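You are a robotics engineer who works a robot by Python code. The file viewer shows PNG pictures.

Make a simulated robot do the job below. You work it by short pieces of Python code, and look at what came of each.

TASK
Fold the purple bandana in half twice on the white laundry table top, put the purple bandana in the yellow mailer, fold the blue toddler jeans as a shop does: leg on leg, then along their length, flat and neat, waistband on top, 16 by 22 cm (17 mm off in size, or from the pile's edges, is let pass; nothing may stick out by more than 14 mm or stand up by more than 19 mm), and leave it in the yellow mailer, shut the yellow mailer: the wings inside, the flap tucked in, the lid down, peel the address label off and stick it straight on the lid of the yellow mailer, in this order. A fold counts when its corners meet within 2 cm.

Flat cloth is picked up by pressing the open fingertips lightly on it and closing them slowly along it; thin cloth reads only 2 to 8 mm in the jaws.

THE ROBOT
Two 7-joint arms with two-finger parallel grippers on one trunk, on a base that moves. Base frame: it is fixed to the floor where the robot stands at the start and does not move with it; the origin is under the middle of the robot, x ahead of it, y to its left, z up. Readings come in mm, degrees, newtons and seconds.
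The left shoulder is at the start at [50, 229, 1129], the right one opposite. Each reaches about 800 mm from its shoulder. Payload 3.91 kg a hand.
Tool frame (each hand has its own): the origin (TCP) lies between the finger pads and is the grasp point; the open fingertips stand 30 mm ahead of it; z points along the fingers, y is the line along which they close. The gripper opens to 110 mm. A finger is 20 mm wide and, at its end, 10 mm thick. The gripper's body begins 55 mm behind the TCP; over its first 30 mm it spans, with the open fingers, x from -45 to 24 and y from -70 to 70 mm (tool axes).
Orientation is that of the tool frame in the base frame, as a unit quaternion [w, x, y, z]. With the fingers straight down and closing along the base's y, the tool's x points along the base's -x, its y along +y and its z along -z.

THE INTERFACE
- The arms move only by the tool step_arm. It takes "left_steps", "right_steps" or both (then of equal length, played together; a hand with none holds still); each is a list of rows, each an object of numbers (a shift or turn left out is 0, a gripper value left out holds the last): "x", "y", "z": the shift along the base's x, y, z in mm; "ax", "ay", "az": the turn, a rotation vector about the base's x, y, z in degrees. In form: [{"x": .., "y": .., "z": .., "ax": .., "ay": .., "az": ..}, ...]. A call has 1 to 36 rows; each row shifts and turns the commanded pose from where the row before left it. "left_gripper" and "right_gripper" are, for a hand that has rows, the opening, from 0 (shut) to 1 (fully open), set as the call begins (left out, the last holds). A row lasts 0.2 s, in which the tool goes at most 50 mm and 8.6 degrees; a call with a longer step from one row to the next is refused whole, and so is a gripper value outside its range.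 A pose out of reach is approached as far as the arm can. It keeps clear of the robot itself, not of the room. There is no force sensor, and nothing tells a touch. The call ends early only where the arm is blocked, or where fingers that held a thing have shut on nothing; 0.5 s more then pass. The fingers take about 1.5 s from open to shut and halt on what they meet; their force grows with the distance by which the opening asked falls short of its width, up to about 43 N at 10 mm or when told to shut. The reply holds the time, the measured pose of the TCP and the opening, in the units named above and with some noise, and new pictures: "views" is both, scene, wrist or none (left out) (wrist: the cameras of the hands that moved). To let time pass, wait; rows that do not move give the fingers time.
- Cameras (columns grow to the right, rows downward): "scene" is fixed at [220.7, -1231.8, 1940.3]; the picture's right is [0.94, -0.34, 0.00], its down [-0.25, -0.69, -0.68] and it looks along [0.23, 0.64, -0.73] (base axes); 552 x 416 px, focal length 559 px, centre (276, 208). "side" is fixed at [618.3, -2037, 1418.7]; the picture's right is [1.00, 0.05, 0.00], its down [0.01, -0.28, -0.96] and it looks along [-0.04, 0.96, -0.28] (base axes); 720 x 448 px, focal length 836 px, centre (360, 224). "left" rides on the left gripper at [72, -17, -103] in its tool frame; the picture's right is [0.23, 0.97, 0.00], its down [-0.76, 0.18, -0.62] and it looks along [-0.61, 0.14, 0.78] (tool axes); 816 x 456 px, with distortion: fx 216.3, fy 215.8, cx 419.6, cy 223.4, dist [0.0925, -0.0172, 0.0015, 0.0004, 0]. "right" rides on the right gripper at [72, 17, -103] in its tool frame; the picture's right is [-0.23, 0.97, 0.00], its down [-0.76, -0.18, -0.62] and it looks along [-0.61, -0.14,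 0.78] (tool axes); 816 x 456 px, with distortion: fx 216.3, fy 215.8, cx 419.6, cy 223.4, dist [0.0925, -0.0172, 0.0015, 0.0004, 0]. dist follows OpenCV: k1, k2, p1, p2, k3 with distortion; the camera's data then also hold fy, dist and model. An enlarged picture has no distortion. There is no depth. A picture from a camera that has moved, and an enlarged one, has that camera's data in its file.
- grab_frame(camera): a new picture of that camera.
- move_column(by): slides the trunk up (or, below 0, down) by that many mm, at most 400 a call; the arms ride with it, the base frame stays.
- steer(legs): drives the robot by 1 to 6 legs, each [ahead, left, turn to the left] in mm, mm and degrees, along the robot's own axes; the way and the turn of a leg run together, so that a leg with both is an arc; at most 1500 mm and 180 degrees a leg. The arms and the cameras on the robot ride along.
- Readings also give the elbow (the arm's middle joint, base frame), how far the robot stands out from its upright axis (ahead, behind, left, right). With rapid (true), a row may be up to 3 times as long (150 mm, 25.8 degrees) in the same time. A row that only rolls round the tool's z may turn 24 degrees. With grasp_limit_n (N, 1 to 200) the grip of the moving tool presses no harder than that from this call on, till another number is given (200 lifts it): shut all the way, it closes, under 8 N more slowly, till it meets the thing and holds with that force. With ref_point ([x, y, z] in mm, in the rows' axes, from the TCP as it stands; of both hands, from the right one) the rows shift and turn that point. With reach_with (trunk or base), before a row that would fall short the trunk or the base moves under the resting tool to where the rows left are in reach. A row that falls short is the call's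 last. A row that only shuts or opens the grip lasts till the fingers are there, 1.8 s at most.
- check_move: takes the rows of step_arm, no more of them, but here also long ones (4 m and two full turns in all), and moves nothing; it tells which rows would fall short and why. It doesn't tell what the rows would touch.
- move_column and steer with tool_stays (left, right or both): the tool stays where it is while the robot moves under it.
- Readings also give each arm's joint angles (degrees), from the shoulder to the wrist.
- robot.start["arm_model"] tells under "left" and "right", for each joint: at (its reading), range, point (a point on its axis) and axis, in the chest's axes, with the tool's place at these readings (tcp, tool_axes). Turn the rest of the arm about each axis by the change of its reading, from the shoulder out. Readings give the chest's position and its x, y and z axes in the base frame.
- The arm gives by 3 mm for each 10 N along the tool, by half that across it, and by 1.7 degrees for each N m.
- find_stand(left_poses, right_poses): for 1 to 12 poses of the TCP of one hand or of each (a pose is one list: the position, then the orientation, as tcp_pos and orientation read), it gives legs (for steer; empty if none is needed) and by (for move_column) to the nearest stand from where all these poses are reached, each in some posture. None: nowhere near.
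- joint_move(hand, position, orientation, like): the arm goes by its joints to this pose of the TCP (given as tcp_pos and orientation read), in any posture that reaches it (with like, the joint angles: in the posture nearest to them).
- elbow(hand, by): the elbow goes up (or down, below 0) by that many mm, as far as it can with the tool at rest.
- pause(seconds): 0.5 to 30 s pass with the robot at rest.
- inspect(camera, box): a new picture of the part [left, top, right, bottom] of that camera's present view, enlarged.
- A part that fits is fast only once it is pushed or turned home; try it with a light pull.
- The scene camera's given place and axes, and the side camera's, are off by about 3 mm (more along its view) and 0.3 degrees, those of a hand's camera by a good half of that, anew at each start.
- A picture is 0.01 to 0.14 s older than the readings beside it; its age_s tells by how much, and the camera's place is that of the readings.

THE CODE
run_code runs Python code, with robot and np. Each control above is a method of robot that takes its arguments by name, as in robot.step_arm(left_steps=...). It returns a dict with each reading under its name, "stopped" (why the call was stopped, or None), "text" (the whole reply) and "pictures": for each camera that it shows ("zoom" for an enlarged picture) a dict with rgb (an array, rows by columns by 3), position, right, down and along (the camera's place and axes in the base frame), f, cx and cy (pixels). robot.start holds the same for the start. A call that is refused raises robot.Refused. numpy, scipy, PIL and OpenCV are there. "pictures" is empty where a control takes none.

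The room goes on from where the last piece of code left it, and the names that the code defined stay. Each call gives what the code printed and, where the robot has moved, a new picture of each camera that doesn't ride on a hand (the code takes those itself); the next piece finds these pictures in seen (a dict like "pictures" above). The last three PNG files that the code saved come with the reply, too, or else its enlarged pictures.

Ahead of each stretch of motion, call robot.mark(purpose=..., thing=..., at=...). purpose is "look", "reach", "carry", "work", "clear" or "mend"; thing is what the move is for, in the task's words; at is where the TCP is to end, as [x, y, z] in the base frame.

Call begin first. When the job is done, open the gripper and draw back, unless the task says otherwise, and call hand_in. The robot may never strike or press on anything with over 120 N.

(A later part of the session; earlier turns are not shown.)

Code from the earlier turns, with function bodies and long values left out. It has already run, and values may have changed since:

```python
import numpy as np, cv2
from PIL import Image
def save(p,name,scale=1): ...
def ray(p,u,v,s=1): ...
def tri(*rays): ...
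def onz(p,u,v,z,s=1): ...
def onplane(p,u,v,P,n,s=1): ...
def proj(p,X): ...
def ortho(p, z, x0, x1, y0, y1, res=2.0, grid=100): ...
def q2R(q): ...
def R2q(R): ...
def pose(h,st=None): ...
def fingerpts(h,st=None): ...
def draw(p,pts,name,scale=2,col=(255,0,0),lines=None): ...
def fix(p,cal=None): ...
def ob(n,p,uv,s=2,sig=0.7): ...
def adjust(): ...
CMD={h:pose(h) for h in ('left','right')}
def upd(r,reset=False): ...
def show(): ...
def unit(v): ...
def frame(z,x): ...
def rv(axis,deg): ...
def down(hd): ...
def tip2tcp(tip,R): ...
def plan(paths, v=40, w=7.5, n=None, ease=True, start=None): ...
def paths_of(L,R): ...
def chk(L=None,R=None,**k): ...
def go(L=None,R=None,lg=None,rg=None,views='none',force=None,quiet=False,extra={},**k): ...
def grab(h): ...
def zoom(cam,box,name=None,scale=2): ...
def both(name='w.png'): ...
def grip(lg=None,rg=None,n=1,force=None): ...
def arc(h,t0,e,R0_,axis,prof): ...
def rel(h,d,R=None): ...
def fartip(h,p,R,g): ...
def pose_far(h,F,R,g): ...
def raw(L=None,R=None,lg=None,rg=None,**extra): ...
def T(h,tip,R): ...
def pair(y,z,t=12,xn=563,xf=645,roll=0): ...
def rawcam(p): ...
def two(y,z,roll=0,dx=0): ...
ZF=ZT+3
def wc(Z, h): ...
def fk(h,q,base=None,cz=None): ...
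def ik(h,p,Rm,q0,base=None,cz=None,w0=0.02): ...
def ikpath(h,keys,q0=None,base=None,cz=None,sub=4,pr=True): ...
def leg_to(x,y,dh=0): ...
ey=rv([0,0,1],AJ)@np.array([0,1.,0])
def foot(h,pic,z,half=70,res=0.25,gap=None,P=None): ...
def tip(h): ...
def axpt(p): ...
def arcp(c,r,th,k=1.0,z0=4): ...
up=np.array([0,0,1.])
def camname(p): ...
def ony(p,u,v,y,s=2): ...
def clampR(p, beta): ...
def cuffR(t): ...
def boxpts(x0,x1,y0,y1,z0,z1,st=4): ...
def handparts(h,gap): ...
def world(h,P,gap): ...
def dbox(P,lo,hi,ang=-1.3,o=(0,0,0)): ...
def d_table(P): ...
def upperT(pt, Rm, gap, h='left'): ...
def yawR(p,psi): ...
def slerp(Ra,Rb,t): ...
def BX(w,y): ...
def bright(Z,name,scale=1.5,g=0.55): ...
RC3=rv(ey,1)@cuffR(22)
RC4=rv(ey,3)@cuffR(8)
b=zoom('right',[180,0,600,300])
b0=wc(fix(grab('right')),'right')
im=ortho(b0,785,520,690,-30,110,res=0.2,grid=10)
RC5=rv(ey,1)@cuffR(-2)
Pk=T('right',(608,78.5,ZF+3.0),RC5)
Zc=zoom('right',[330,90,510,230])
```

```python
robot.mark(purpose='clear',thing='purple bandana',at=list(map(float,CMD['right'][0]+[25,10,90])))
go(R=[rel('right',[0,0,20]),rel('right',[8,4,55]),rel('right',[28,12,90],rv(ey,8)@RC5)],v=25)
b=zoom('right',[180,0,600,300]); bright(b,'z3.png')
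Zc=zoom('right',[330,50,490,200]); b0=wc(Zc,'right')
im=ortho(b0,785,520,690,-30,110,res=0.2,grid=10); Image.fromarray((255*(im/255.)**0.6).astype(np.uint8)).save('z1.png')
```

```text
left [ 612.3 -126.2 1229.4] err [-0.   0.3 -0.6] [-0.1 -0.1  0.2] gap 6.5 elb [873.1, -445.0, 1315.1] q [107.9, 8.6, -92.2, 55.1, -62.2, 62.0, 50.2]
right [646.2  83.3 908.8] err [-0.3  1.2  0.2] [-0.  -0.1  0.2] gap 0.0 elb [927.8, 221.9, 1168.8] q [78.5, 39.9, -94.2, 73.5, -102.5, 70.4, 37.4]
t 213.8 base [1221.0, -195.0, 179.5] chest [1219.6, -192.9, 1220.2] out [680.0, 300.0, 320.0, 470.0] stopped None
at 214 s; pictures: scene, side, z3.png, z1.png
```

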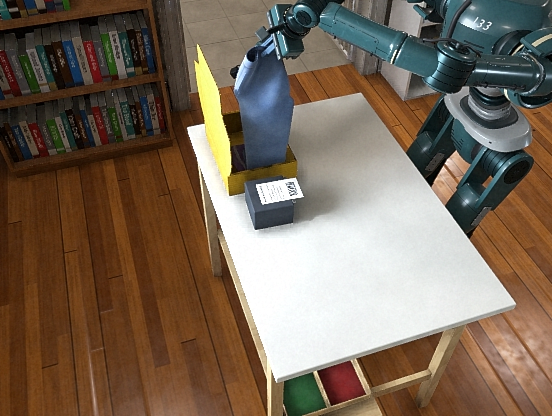

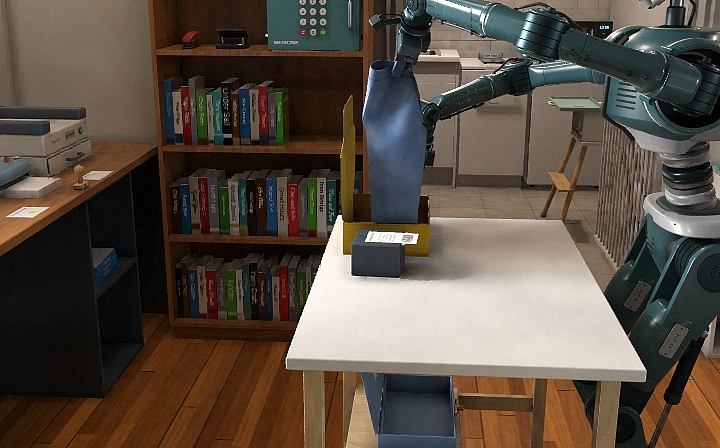

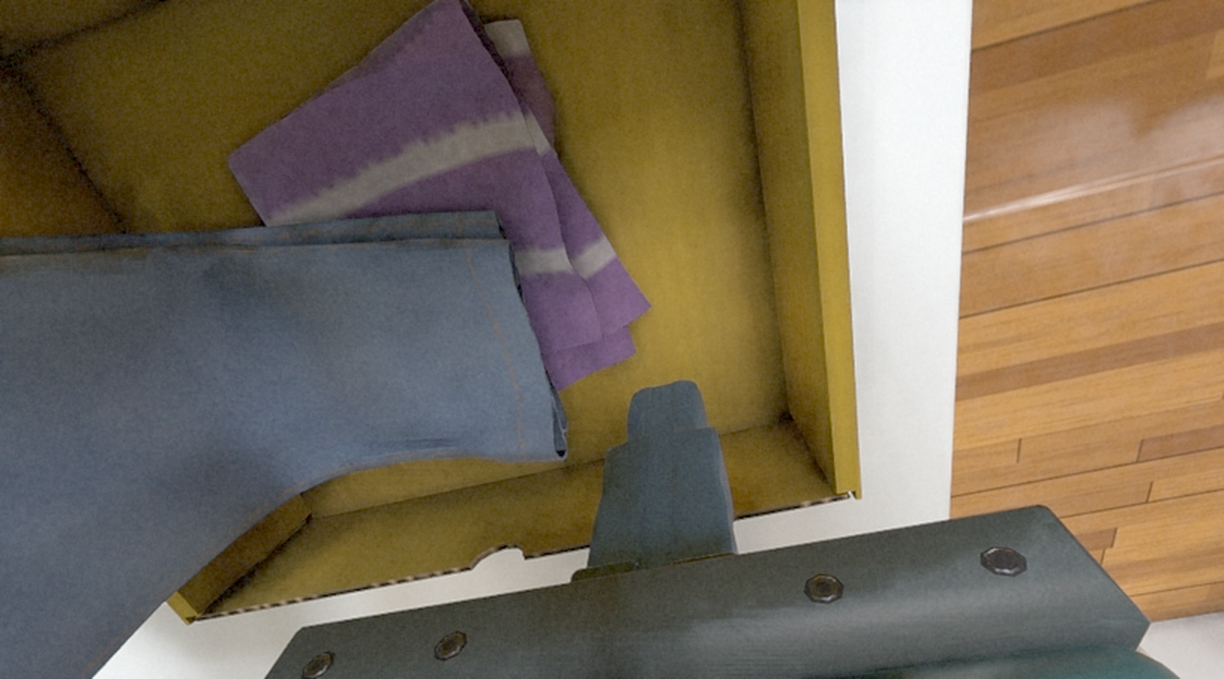

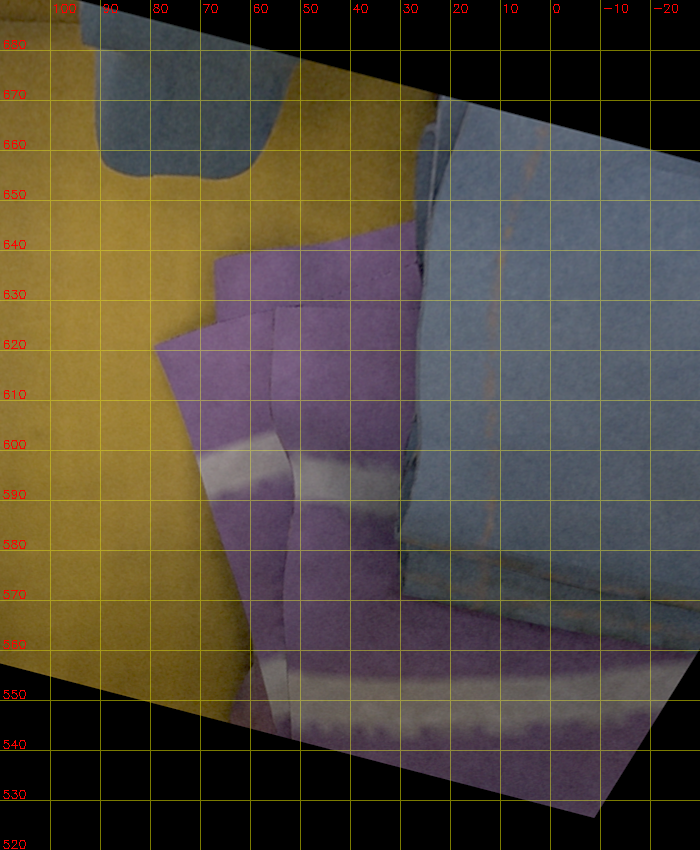

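```python
RC6=rv(ey,0.5)@cuffR(6)
Pk=T('right',(615,61.5,ZF+3.6),RC6)
print({k:round(dbox(v,(482,130,770),(692,145,858),ang=0),1) for k,v in world('right',Pk,20).items()})
robot.mark(purpose='mend',thing='purple bandana',at=list(map(float,Pk[0])))
go(R=[(Pk[0]+[3,2,35],RC6),Pk],rg=20,v=18)
Zc=zoom('right',[330,90,510,230]); bright(Zc,'z1.png',1.5)
```

```text
{'f+': np.float64(35.2), 'f-': np.float64(70.2), 'rail': np.float64(6.1), 'back': np.float64(45.1), 'cam': np.float64(46.6), 'wrist': np.float64(64.6)}
left [ 612.6 -126.1 1229.7] err [ 0.3  0.4 -0.3] [-0.1 -0.1  0.2] gap 6.5 elb [873.1, -445.0, 1315.1] q [107.9, 8.6, -92.2, 55.1, -62.2, 62.0, 50.2]
right [617.1  67.7 821.7] err [0.3 1.4 0.1] [0.3 0.1 0.2] gap 20.1 elb [897.0, 135.9, 1115.1] q [69.0, 22.0, -89.3, 35.8, -89.9, 68.0, 13.4]
t 215.8 base [1221.0, -194.9, 179.5] chest [1219.9, -193.0, 1220.2] out [700.0, 300.0, 320.0, 380.0] stopped None
at 216 s; pictures: scene, side, z1.png
```

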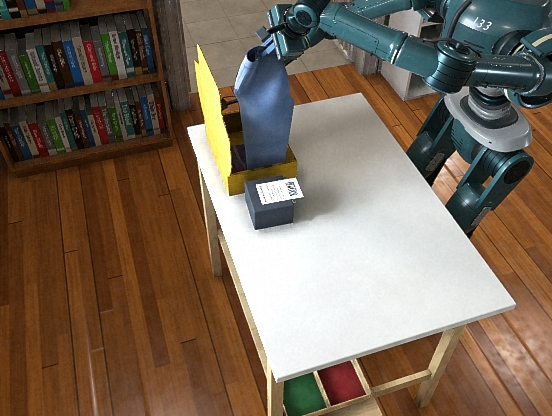

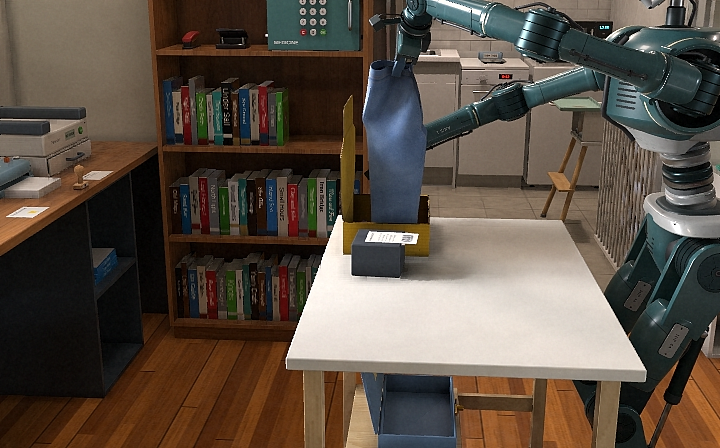

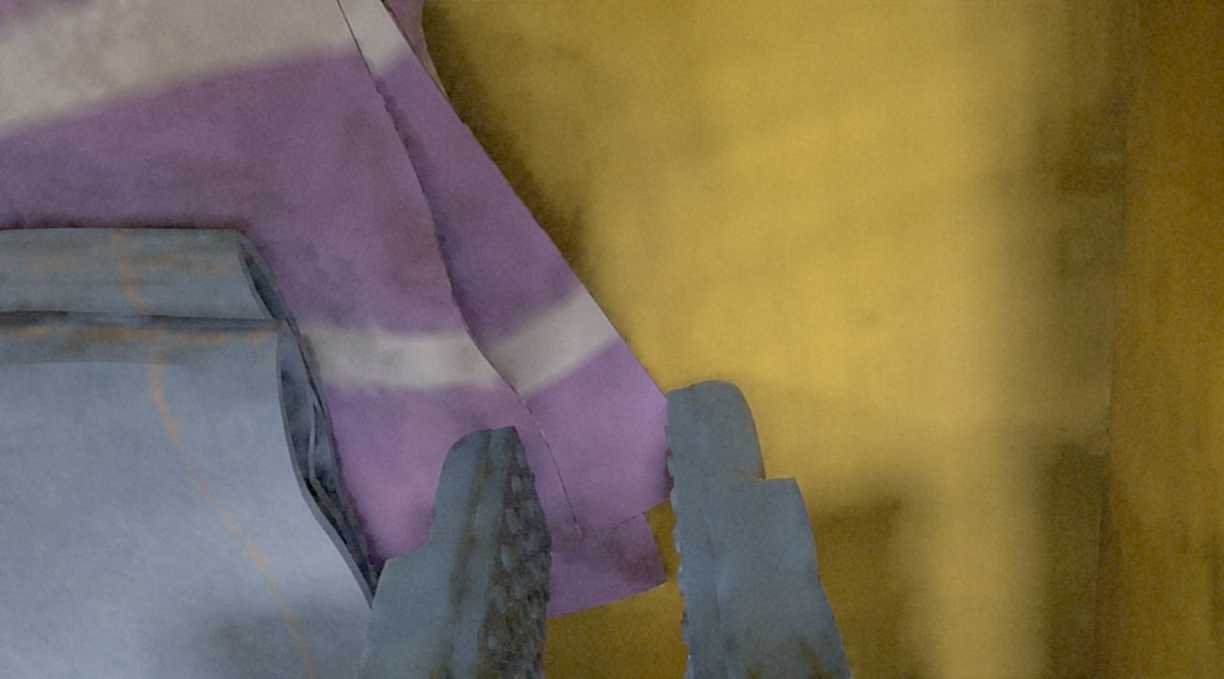

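```python
raw(R=[rel('right',[0,0,-2.2])])
raw(R=[rel('right',[0,-c,0]) for c in (7.5,9,9)],rg=0)
Zc=zoom('right',[330,90,510,230]); bright(Zc,'z1.png',1.5)
```

```text
left [ 612.7 -126.3 1229.6] err [ 0.4  0.2 -0.4] [-0.1 -0.1  0.2] gap 6.5 elb [873.1, -445.0, 1315.1] q [107.9, 8.6, -92.2, 55.1, -62.2, 62.0, 50.2]
right [617.1  67.7 821.6] err [0.3 1.4 2.2] [0.3 0.1 0.2] gap 20.1 elb [897.0, 135.9, 1115.1] q [69.0, 21.9, -89.4, 35.7, -90.0, 68.0, 13.4]
t 216.2 base [1221.0, -195.0, 179.5] chest [1220.0, -193.1, 1220.2] out [700.0, 300.0, 320.0, 380.0] stopped None
left [ 612.7 -126.3 1229.9] err [ 0.4  0.2 -0.1] [-0.1 -0.1  0.2] gap 6.5 elb [873.1, -445.0, 1315.1] q [107.9, 8.6, -92.2, 55.1, -62.2, 62.0, 50.2]
right [616.7  59.3 821.6] err [-0.1  2.   2.2] [0.4 0.2 0. ] gap 0.0 elb [895.9, 132.1, 1115.0] q [69.1, 21.1, -89.6, 35.8, -90.3, 68.0, 14.5]
t 216.9 base [1221.0, -194.9, 179.5] chest [1220.1, -193.2, 1220.2] out [700.0, 300.0, 320.0, 380.0] stopped None
at 217 s; pictures: scene, side, z1.png
```

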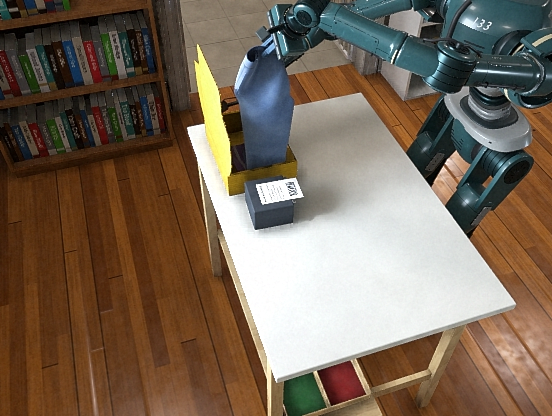

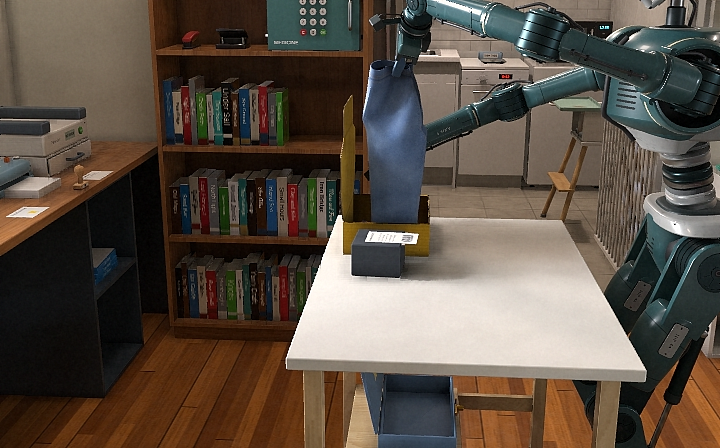

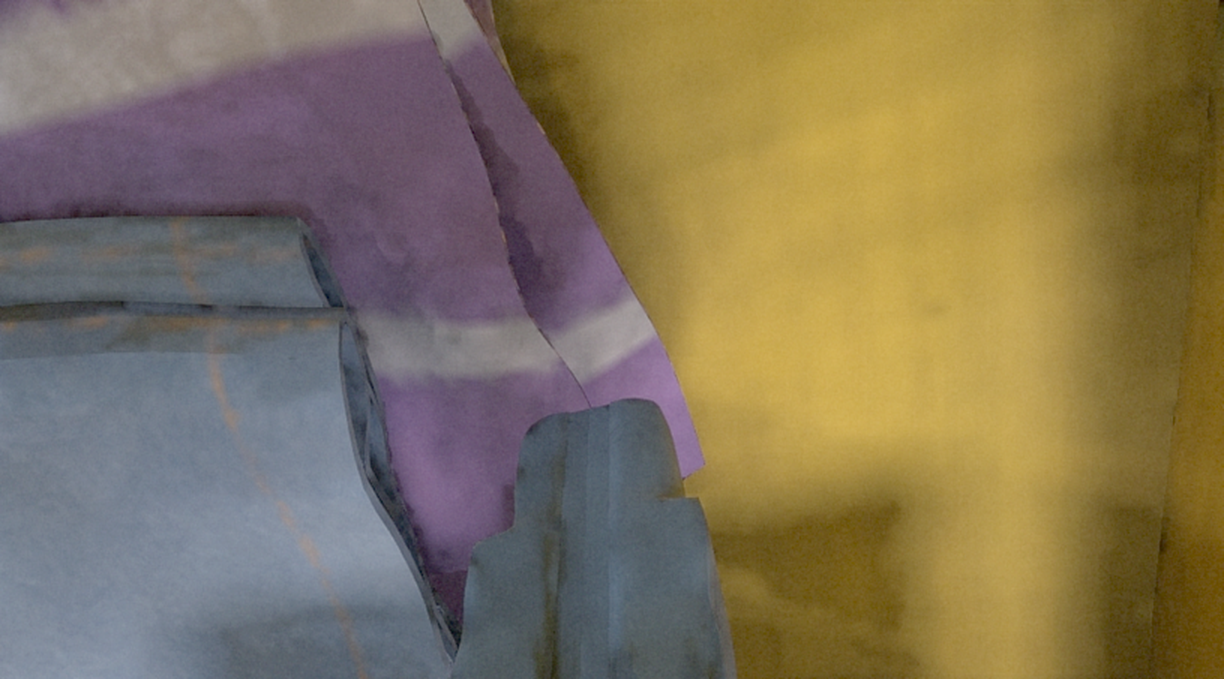

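```python
robot.mark(purpose='clear',thing='purple bandana',at=list(map(float,CMD['right'][0]+[14,16,40])))
go(R=[rel('right',[0,0,12]),rel('right',[16,18,42])],v=14)
Zc=zoom('right',[300,60,490,220]); bright(Zc,'z2.png',1.5); b0=wc(Zc,'right')
im=ortho(b0,784,540,670,0,110,res=0.16,grid=10); Image.fromarray((255*(im/255.)**0.6).astype(np.uint8)).save('z1.png')
```

```text
left [ 612.1 -125.9 1229.3] err [-0.2  0.6 -0.7] [-0.1 -0.1  0.2] gap 6.5 elb [873.1, -445.0, 1315.1] q [107.9, 8.6, -92.2, 55.1, -62.2, 62.0, 50.2]
right [633.   76.6 860.8] err [ 0.2  1.3 -0.6] [0.4 0.1 0. ] gap 0.0 elb [909.9, 180.9, 1137.1] q [72.4, 31.0, -90.0, 52.0, -91.2, 71.0, 21.1]
t 218.5 base [1221.0, -195.0, 179.5] chest [1219.8, -193.1, 1220.0] out [690.0, 300.0, 320.0, 430.0] stopped None
at 219 s; pictures: scene, side, z2.png, z1.png
```

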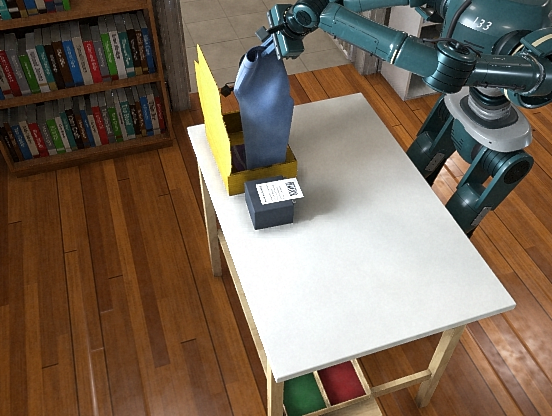

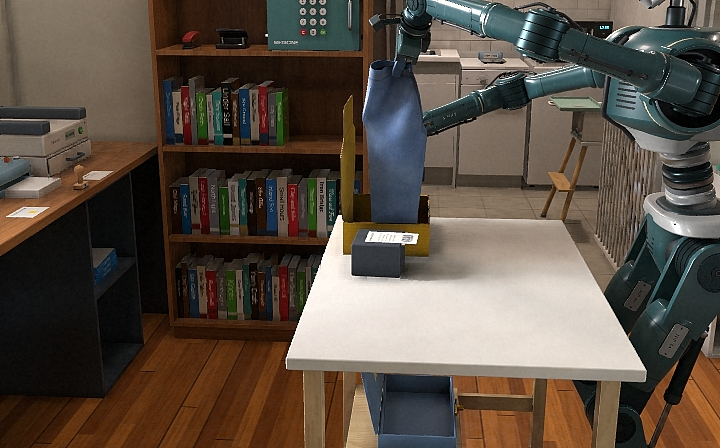

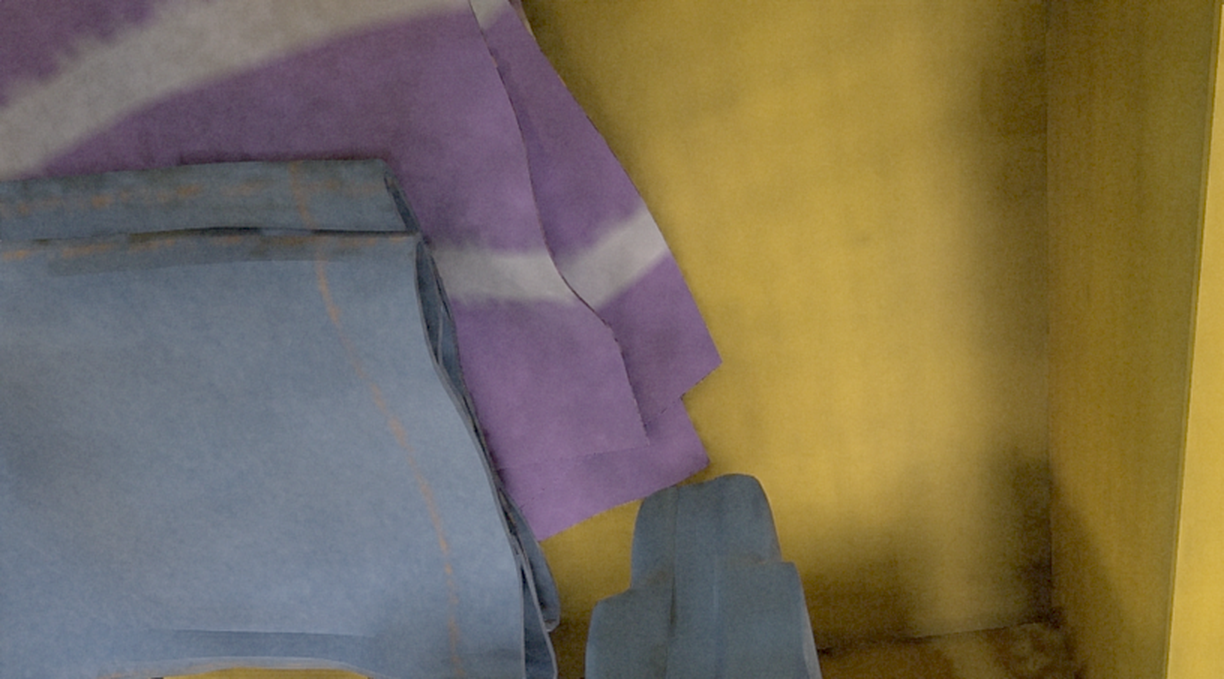

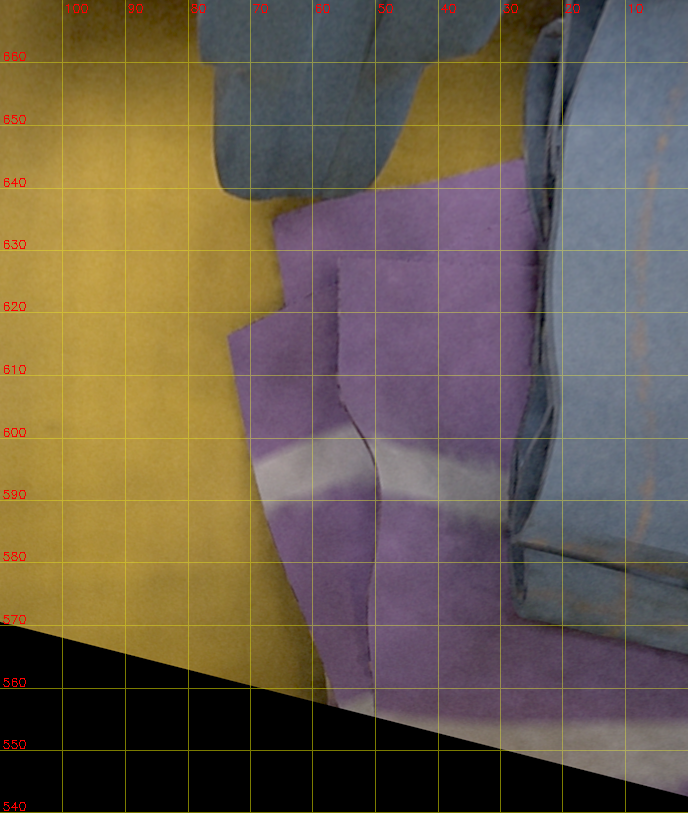

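```python
uC=unit([0.80,-0.60,0]); hd=np.degrees(np.arctan2(-uC[0],uC[1]))%360
RC7=rv(np.cross(up,-uC),5.0)@down(hd)
print(hd,RC7[:,2])
ctr=np.array([613.0,69.5,0])+uC*13
Pk=T('right',(ctr[0],ctr[1],ZF+3.8),RC7)
w=world('right',Pk,26); print({k:(round(dbox(v,(482,130,770),(692,145,858),ang=0),1),round(dbox(v,(687,-140,770),(694,145,858),ang=0),1),v[:,0].min().round(0),v[:,1].min().round(0)) for k,v in w.items()})
Rk=[(Pk[0]+[0,0,30],slerp(RC6,RC7,0.9)),(Pk[0]+[0,0,12],RC7),Pk]
r=chk(R=Rk,v=14)
if 'every row' in r['text']:
    robot.mark(purpose='mend',thing='purple bandana',at=list(map(float,Pk[0])))
    go(R=Rk,rg=26,v=14)
    Zc=zoom('right',[330,90,510,230]); bright(Zc,'z1.png',1.5)
```

```text
233.13010235415598 [ 0.06972459 -0.05229345 -0.9961947 ]
{'f+': (np.float64(38.7), np.float64(68.0), np.float64(589.0), np.float64(61.0)), 'f-': (np.float64(63.4), np.float64(36.4), np.float64(621.0), np.float64(37.0)), 'rail': (np.float64(12.8), np.float64(19.1), np.float64(554.0), np.float64(13.0)), 'back': (np.float64(20.7), np.float64(32.3), np.float64(614.0), np.float64(73.0)), 'cam': (np.float64(96.0), np.float64(113.7), np.float64(520.0), np.float64(-15.0)), 'wrist': (np.float64(64.6), np.float64(73.5), np.float64(549.0), np.float64(13.0))}
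11 rows: every row is in reach
left [ 612.3 -126.1 1229.5] err [-0.   0.4 -0.5] [-0.1 -0.1  0.2] gap 6.5 elb [873.1, -445.0, 1315.1] q [107.9, 8.6, -92.2, 55.1, -62.2, 62.0, 50.2]
right [622.7  66.1 822.5] err [-0.1  1.1  0.6] [-0.2  0.1 -0.1] gap 25.8 elb [888.9, 113.2, 1116.1] q [69.7, 17.4, -90.2, 28.5, -89.8, 73.3, -43.1]
t 221.1 base [1221.0, -195.0, 179.5] chest [1220.0, -193.3, 1220.0] out [690.0, 300.0, 320.0, 350.0] stopped None
at 221 s; pictures: scene, side, z1.png
```

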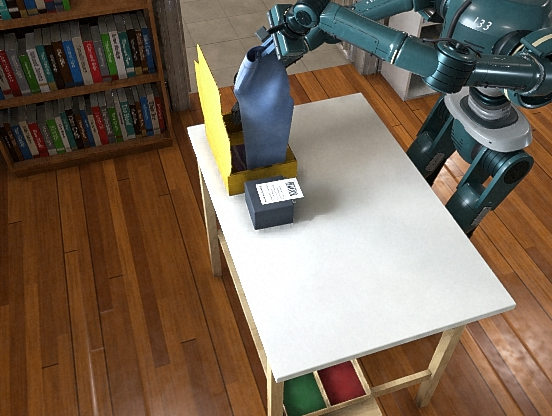

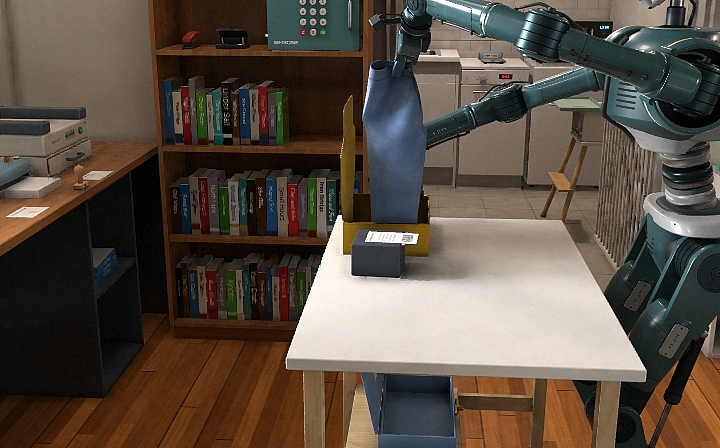

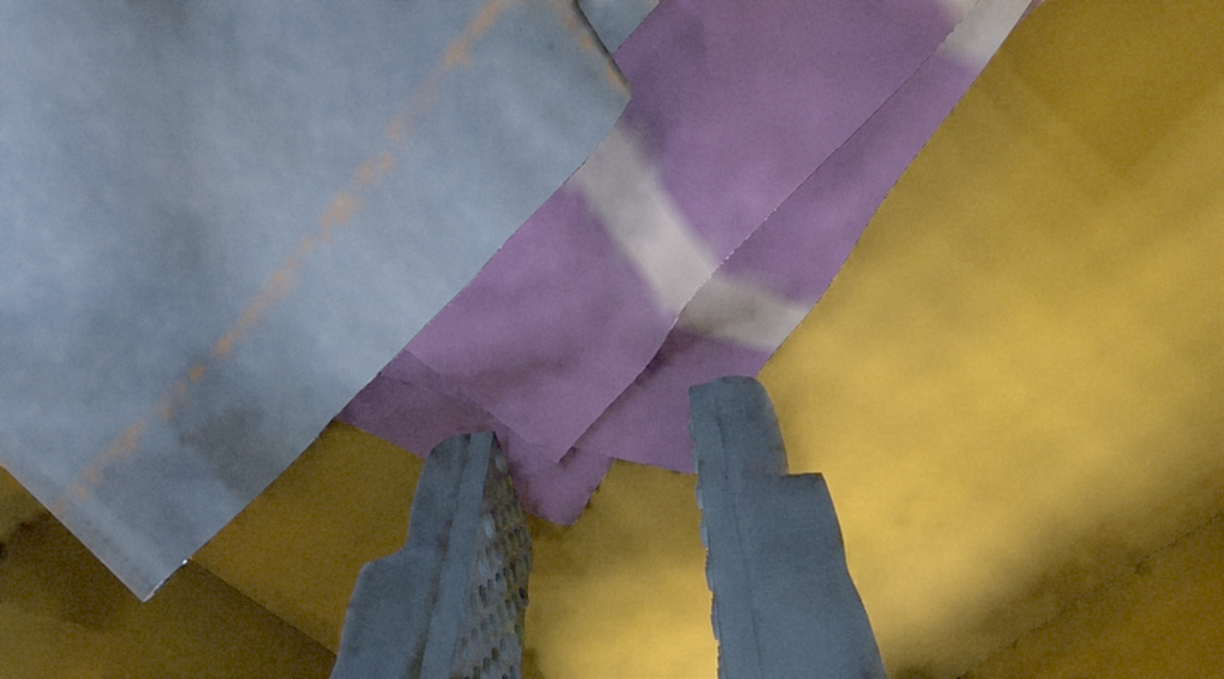

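```python
raw(R=[rel('right',-uC*3.5+[0,0,0.5]),rel('right',-uC*4+[0,0,-2.4])],rg=18)
raw(R=[rel('right',uC*c) for c in (7,8.5,8.5)],rg=0)
Zc=zoom('right',[330,90,510,230]); bright(Zc,'z3.png',1.5)
robot.mark(purpose='clear',thing='purple bandana',at=list(map(float,CMD['right'][0]+[16,20,45])))
go(R=[rel('right',[0,0,12]),rel('right',[16,20,45])],v=14)
Zc=zoom('right',[300,60,490,220]); bright(Zc,'z2.png',1.5); b0=wc(Zc,'right')
im=ortho(b0,784,540,670,0,110,res=0.16,grid=10); Image.fromarray((255*(im/255.)**0.6).astype(np.uint8)).save('z1.png')
```

```text
left [ 613.1 -126.7 1230.3] err [ 0.8 -0.2  0.3] [-0.1 -0.   0.2] gap 6.5 elb [873.1, -445.0, 1315.1] q [107.9, 8.6, -92.2, 55.1, -62.2, 62.0, 50.2]
right [619.8  68.6 822.2] err [0.2 1.2 2.7] [-0.2  0.2 -0.1] gap 17.7 elb [887.9, 103.8, 1115.3] q [69.7, 15.8, -89.9, 24.8, -89.4, 73.3, -45.4]
t 221.9 base [1221.0, -195.0, 179.5] chest [1220.7, -193.4, 1220.0] out [690.0, 300.0, 320.0, 340.0] stopped None
left [ 612.3 -126.3 1229.7] err [-0.   0.2 -0.3] [-0.1 -0.1  0.2] gap 6.5 elb [873.1, -445.0, 1315.1] q [107.9, 8.6, -92.2, 55.1, -62.2, 62.0, 50.2]
right [625.8  64.1 821.6] err [-0.6  1.8  2.1] [ 0.   0.5 -0.1] gap 0.3 elb [892.0, 121.2, 1116.0] q [69.7, 19.0, -90.7, 32.4, -90.5, 72.6, -40.5]
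t 222.8 base [1220.9, -195.0, 179.5] chest [1219.9, -193.1, 1219.9] out [680.0, 300.0, 320.0, 360.0] stopped None
left [ 612.1 -126.1 1229.6] err [-0.2  0.4 -0.4] [-0.1 -0.1  0.2] gap 6.5 elb [873.1, -445.0, 1315.1] q [107.9, 8.6, -92.2, 55.1, -62.2, 62.0, 50.2]
right [642.6  83.7 864.3] err [ 0.2  1.4 -0.2] [ 0.1  0.3 -0.1] gap 0.3 elb [906.0, 176.0, 1139.9] q [73.4, 29.8, -91.1, 50.1, -91.1, 76.2, -33.4]
t 224.3 base [1221.0, -194.9, 179.5] chest [1219.6, -193.0, 1219.9] out [680.0, 300.0, 320.0, 420.0] stopped None
at 224 s; pictures: scene, side, z3.png, z2.png, z1.png
```

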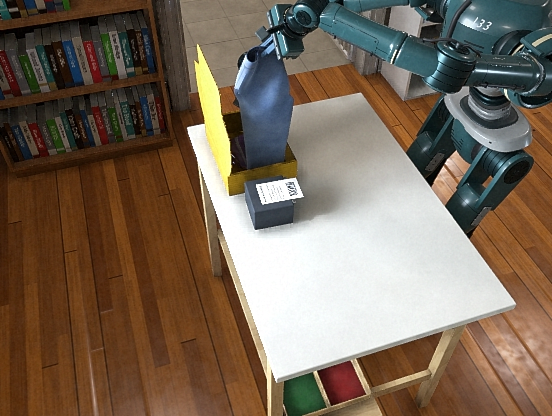

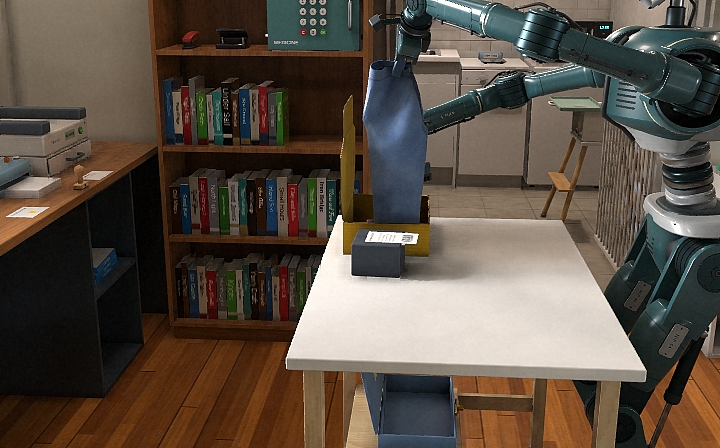

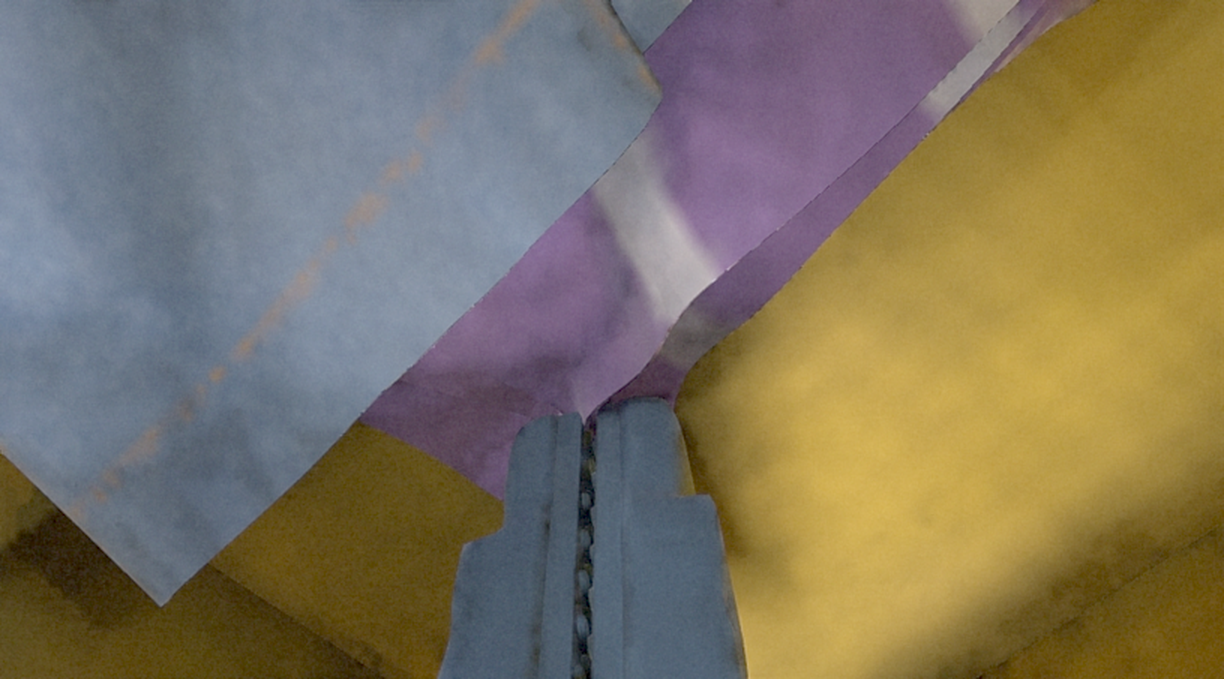

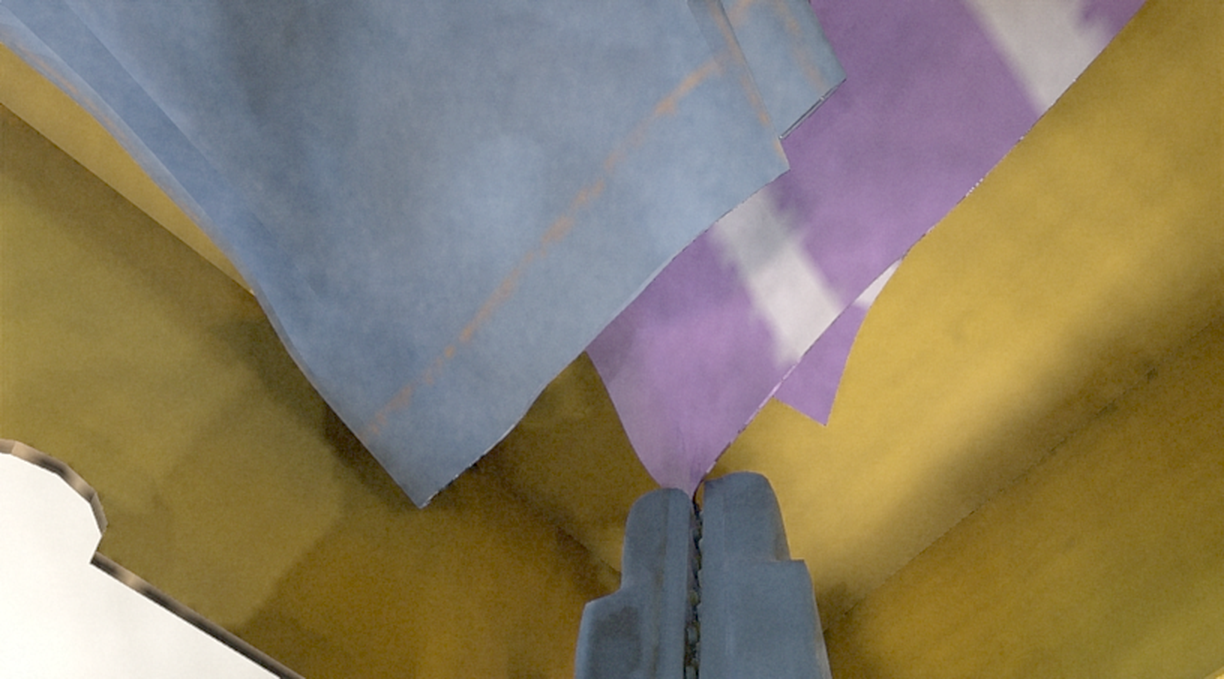

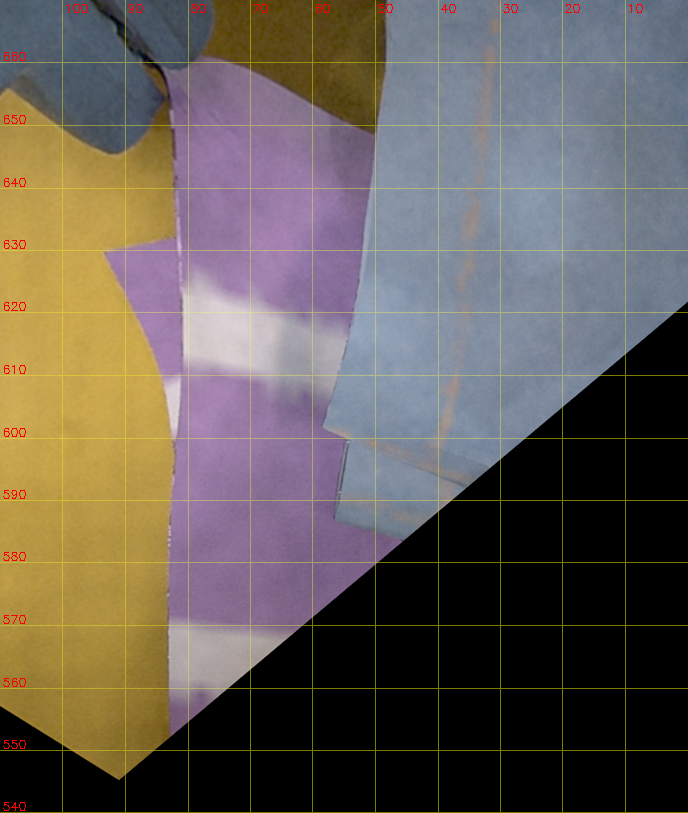

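```python
print(tip('right'))
Pk=T('right',(634,79,795),RC7)
robot.mark(purpose='mend',thing='purple bandana',at=list(map(float,Pk[0])))
go(R=[Pk],v=12)
Zc=zoom('right',[280,40,520,240]); bright(Zc,'z2.png',1.5); b0=wc(Zc,'right')
im=ortho(b0,784,540,690,0,120,res=0.18,grid=10); Image.fromarray((255*(im/255.)**0.6).astype(np.uint8)).save('z1.png')
```

```text
[643.05594317  80.496767   826.80159575]
left [ 612.  -126.3 1229.6] err [-0.3  0.2 -0.4] [-0.1 -0.1  0.2] gap 6.5 elb [873.1, -445.0, 1315.1] q [107.9, 8.6, -92.2, 55.1, -62.2, 62.0, 50.2]
right [633.8  83.3 832.2] err [ 0.4  1.  -0.3] [ 0.1  0.1 -0.1] gap 0.3 elb [898.9, 148.0, 1122.9] q [70.4, 24.3, -90.8, 39.3, -90.7, 73.6, -38.9]
t 225.9 base [1221.0, -195.0, 179.5] chest [1219.5, -193.2, 1220.0] out [680.0, 300.0, 320.0, 390.0] stopped None
at 226 s; pictures: scene, side, z2.png, z1.png
```

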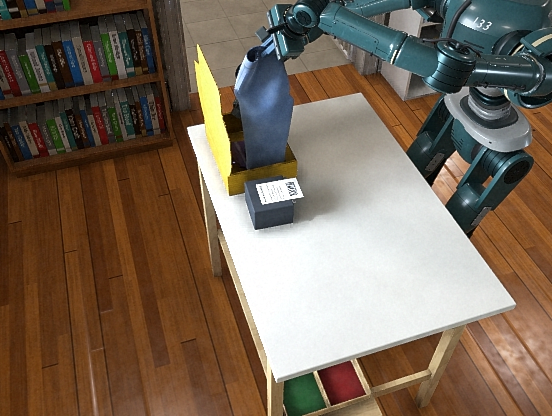

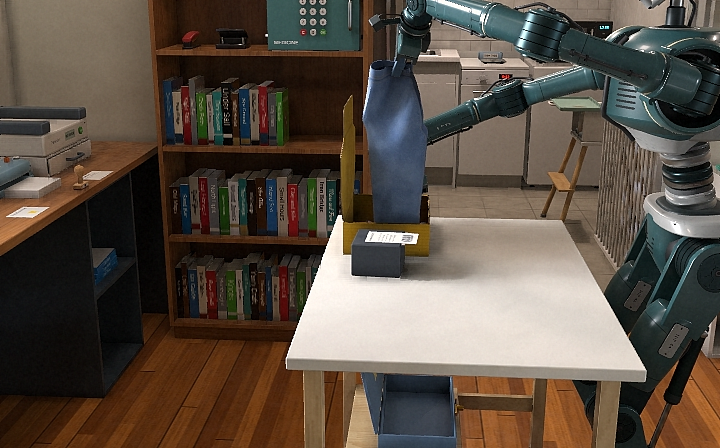

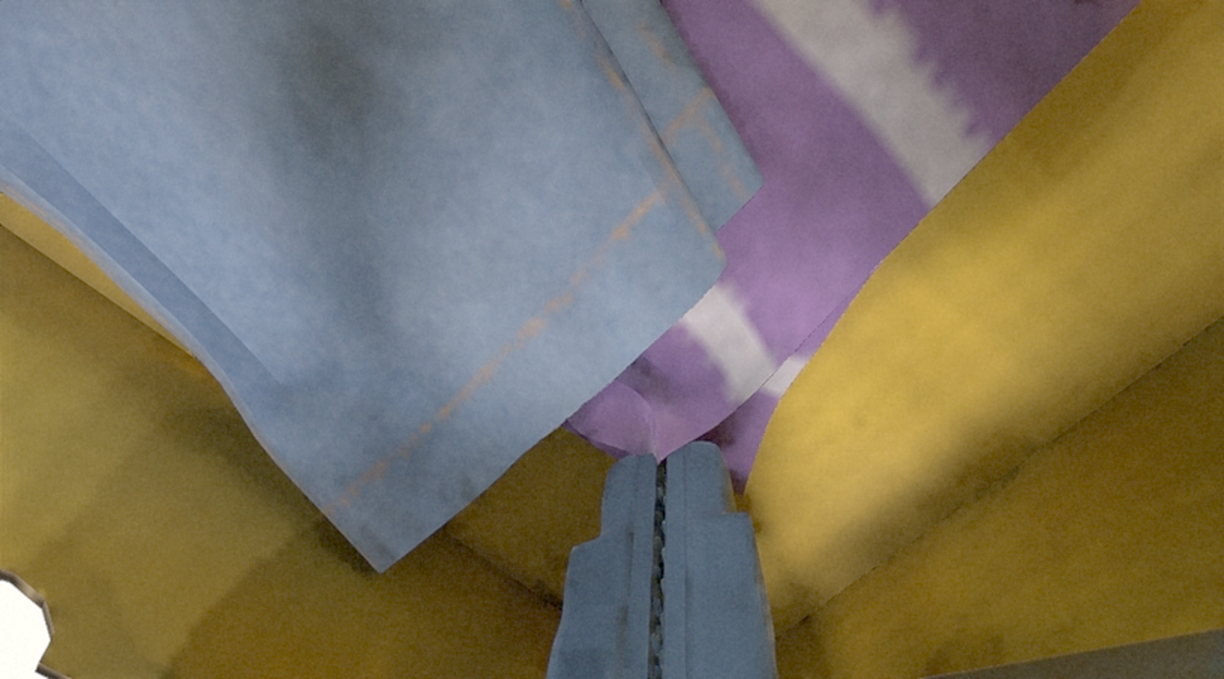

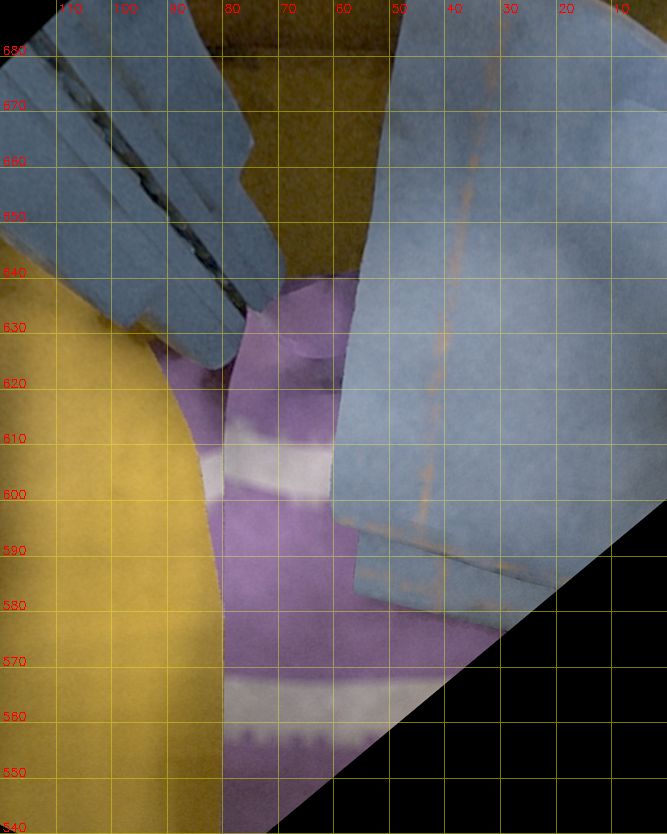

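```python
robot.mark(purpose='clear',thing='purple bandana',at=list(map(float,CMD['right'][0]+[10,6,55])))
raw(R=[rel('right',[1,1,0]),rel('right',[2,2,1])],rg=18)
go(R=[rel('right',[1,1,18]),rel('right',[14,2,58],slerp(RC7,RC6,0.45))],v=14)
Zc=zoom('right',[200,0,540,260]); bright(Zc,'z2.png',1.5); b0=wc(Zc,'right')
im=ortho(b0,784,520,700,-60,130,res=0.2,grid=10); Image.fromarray((255*(im/255.)**0.6).astype(np.uint8)).save('z1.png')
```

```text
left [ 612.1 -126.2 1229.5] err [-0.2  0.3 -0.5] [-0.1 -0.1  0.2] gap 6.5 elb [873.1, -445.0, 1315.1] q [107.9, 8.6, -92.2, 55.1, -62.2, 62.0, 50.2]
right [635.6  85.2 832.8] err [ 0.2  0.9 -0.7] [ 0.1  0.1 -0.1] gap 18.4 elb [899.8, 152.0, 1123.2] q [70.5, 25.0, -90.8, 40.3, -90.7, 73.6, -38.6]
t 226.5 base [1221.0, -194.9, 179.5] chest [1219.6, -193.1, 1220.0] out [680.0, 300.0, 320.0, 400.0] stopped None
left [ 611.9 -126.3 1229.4] err [-0.4  0.2 -0.6] [-0.1 -0.1  0.2] gap 6.5 elb [873.1, -445.0, 1315.1] q [107.9, 8.6, -92.2, 55.1, -62.2, 62.0, 50.2]
right [648.8  87.4 891.4] err [-0.6  1.1 -0.1] [0.1 0.  0.3] gap 18.4 elb [917.2, 199.8, 1152.1] q [75.1, 35.1, -89.6, 58.3, -90.9, 76.9, -6.6]
t 228.4 base [1221.0, -195.0, 179.5] chest [1219.4, -193.2, 1220.0] out [680.0, 300.0, 320.0, 450.0] stopped None
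at 228 s; pictures: scene, side, z2.png, z1.png
```

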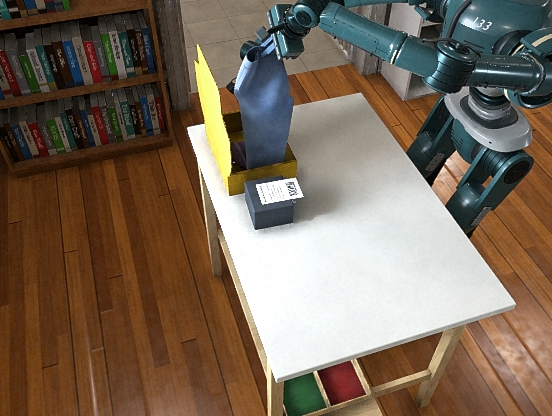

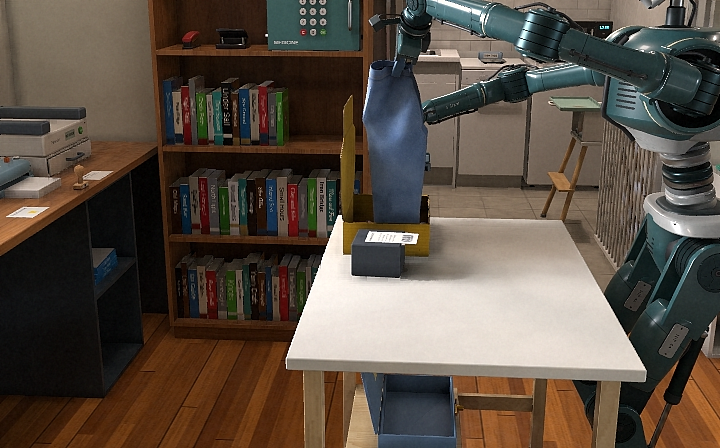

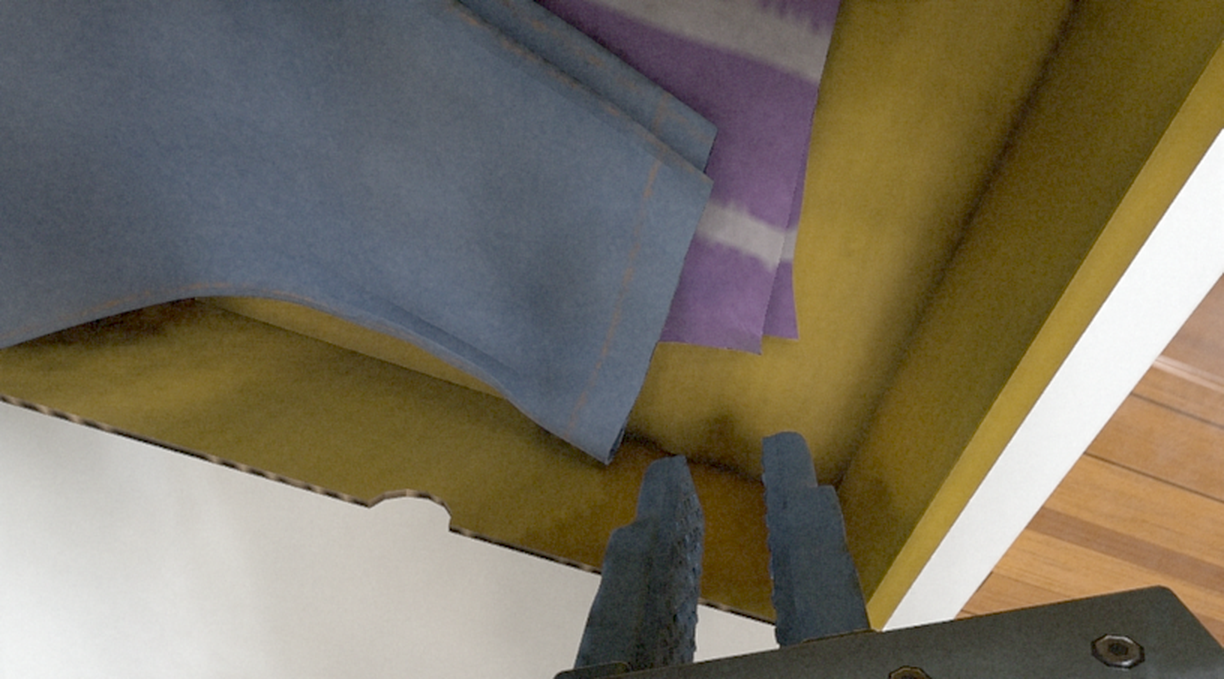

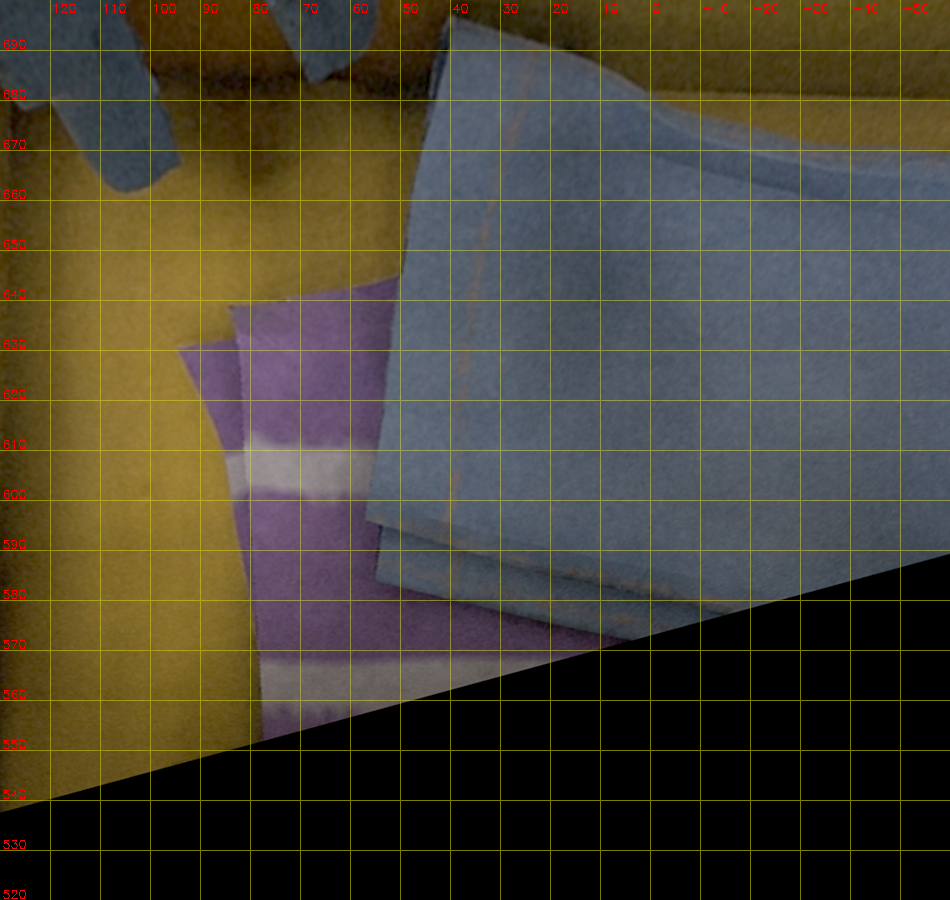

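```python
bb=fix(grab('right')); bright(bb,'z2.png',1.5)
S1=zoom('scene',[215,125,275,175]); bright(S1,'z1.png',2)
aa=zoom('left',[200,20,440,240]); bright(aa,'z3.png',1.5)
```

```text
at 228 s; pictures: z2.png, z1.png, z3.png
```

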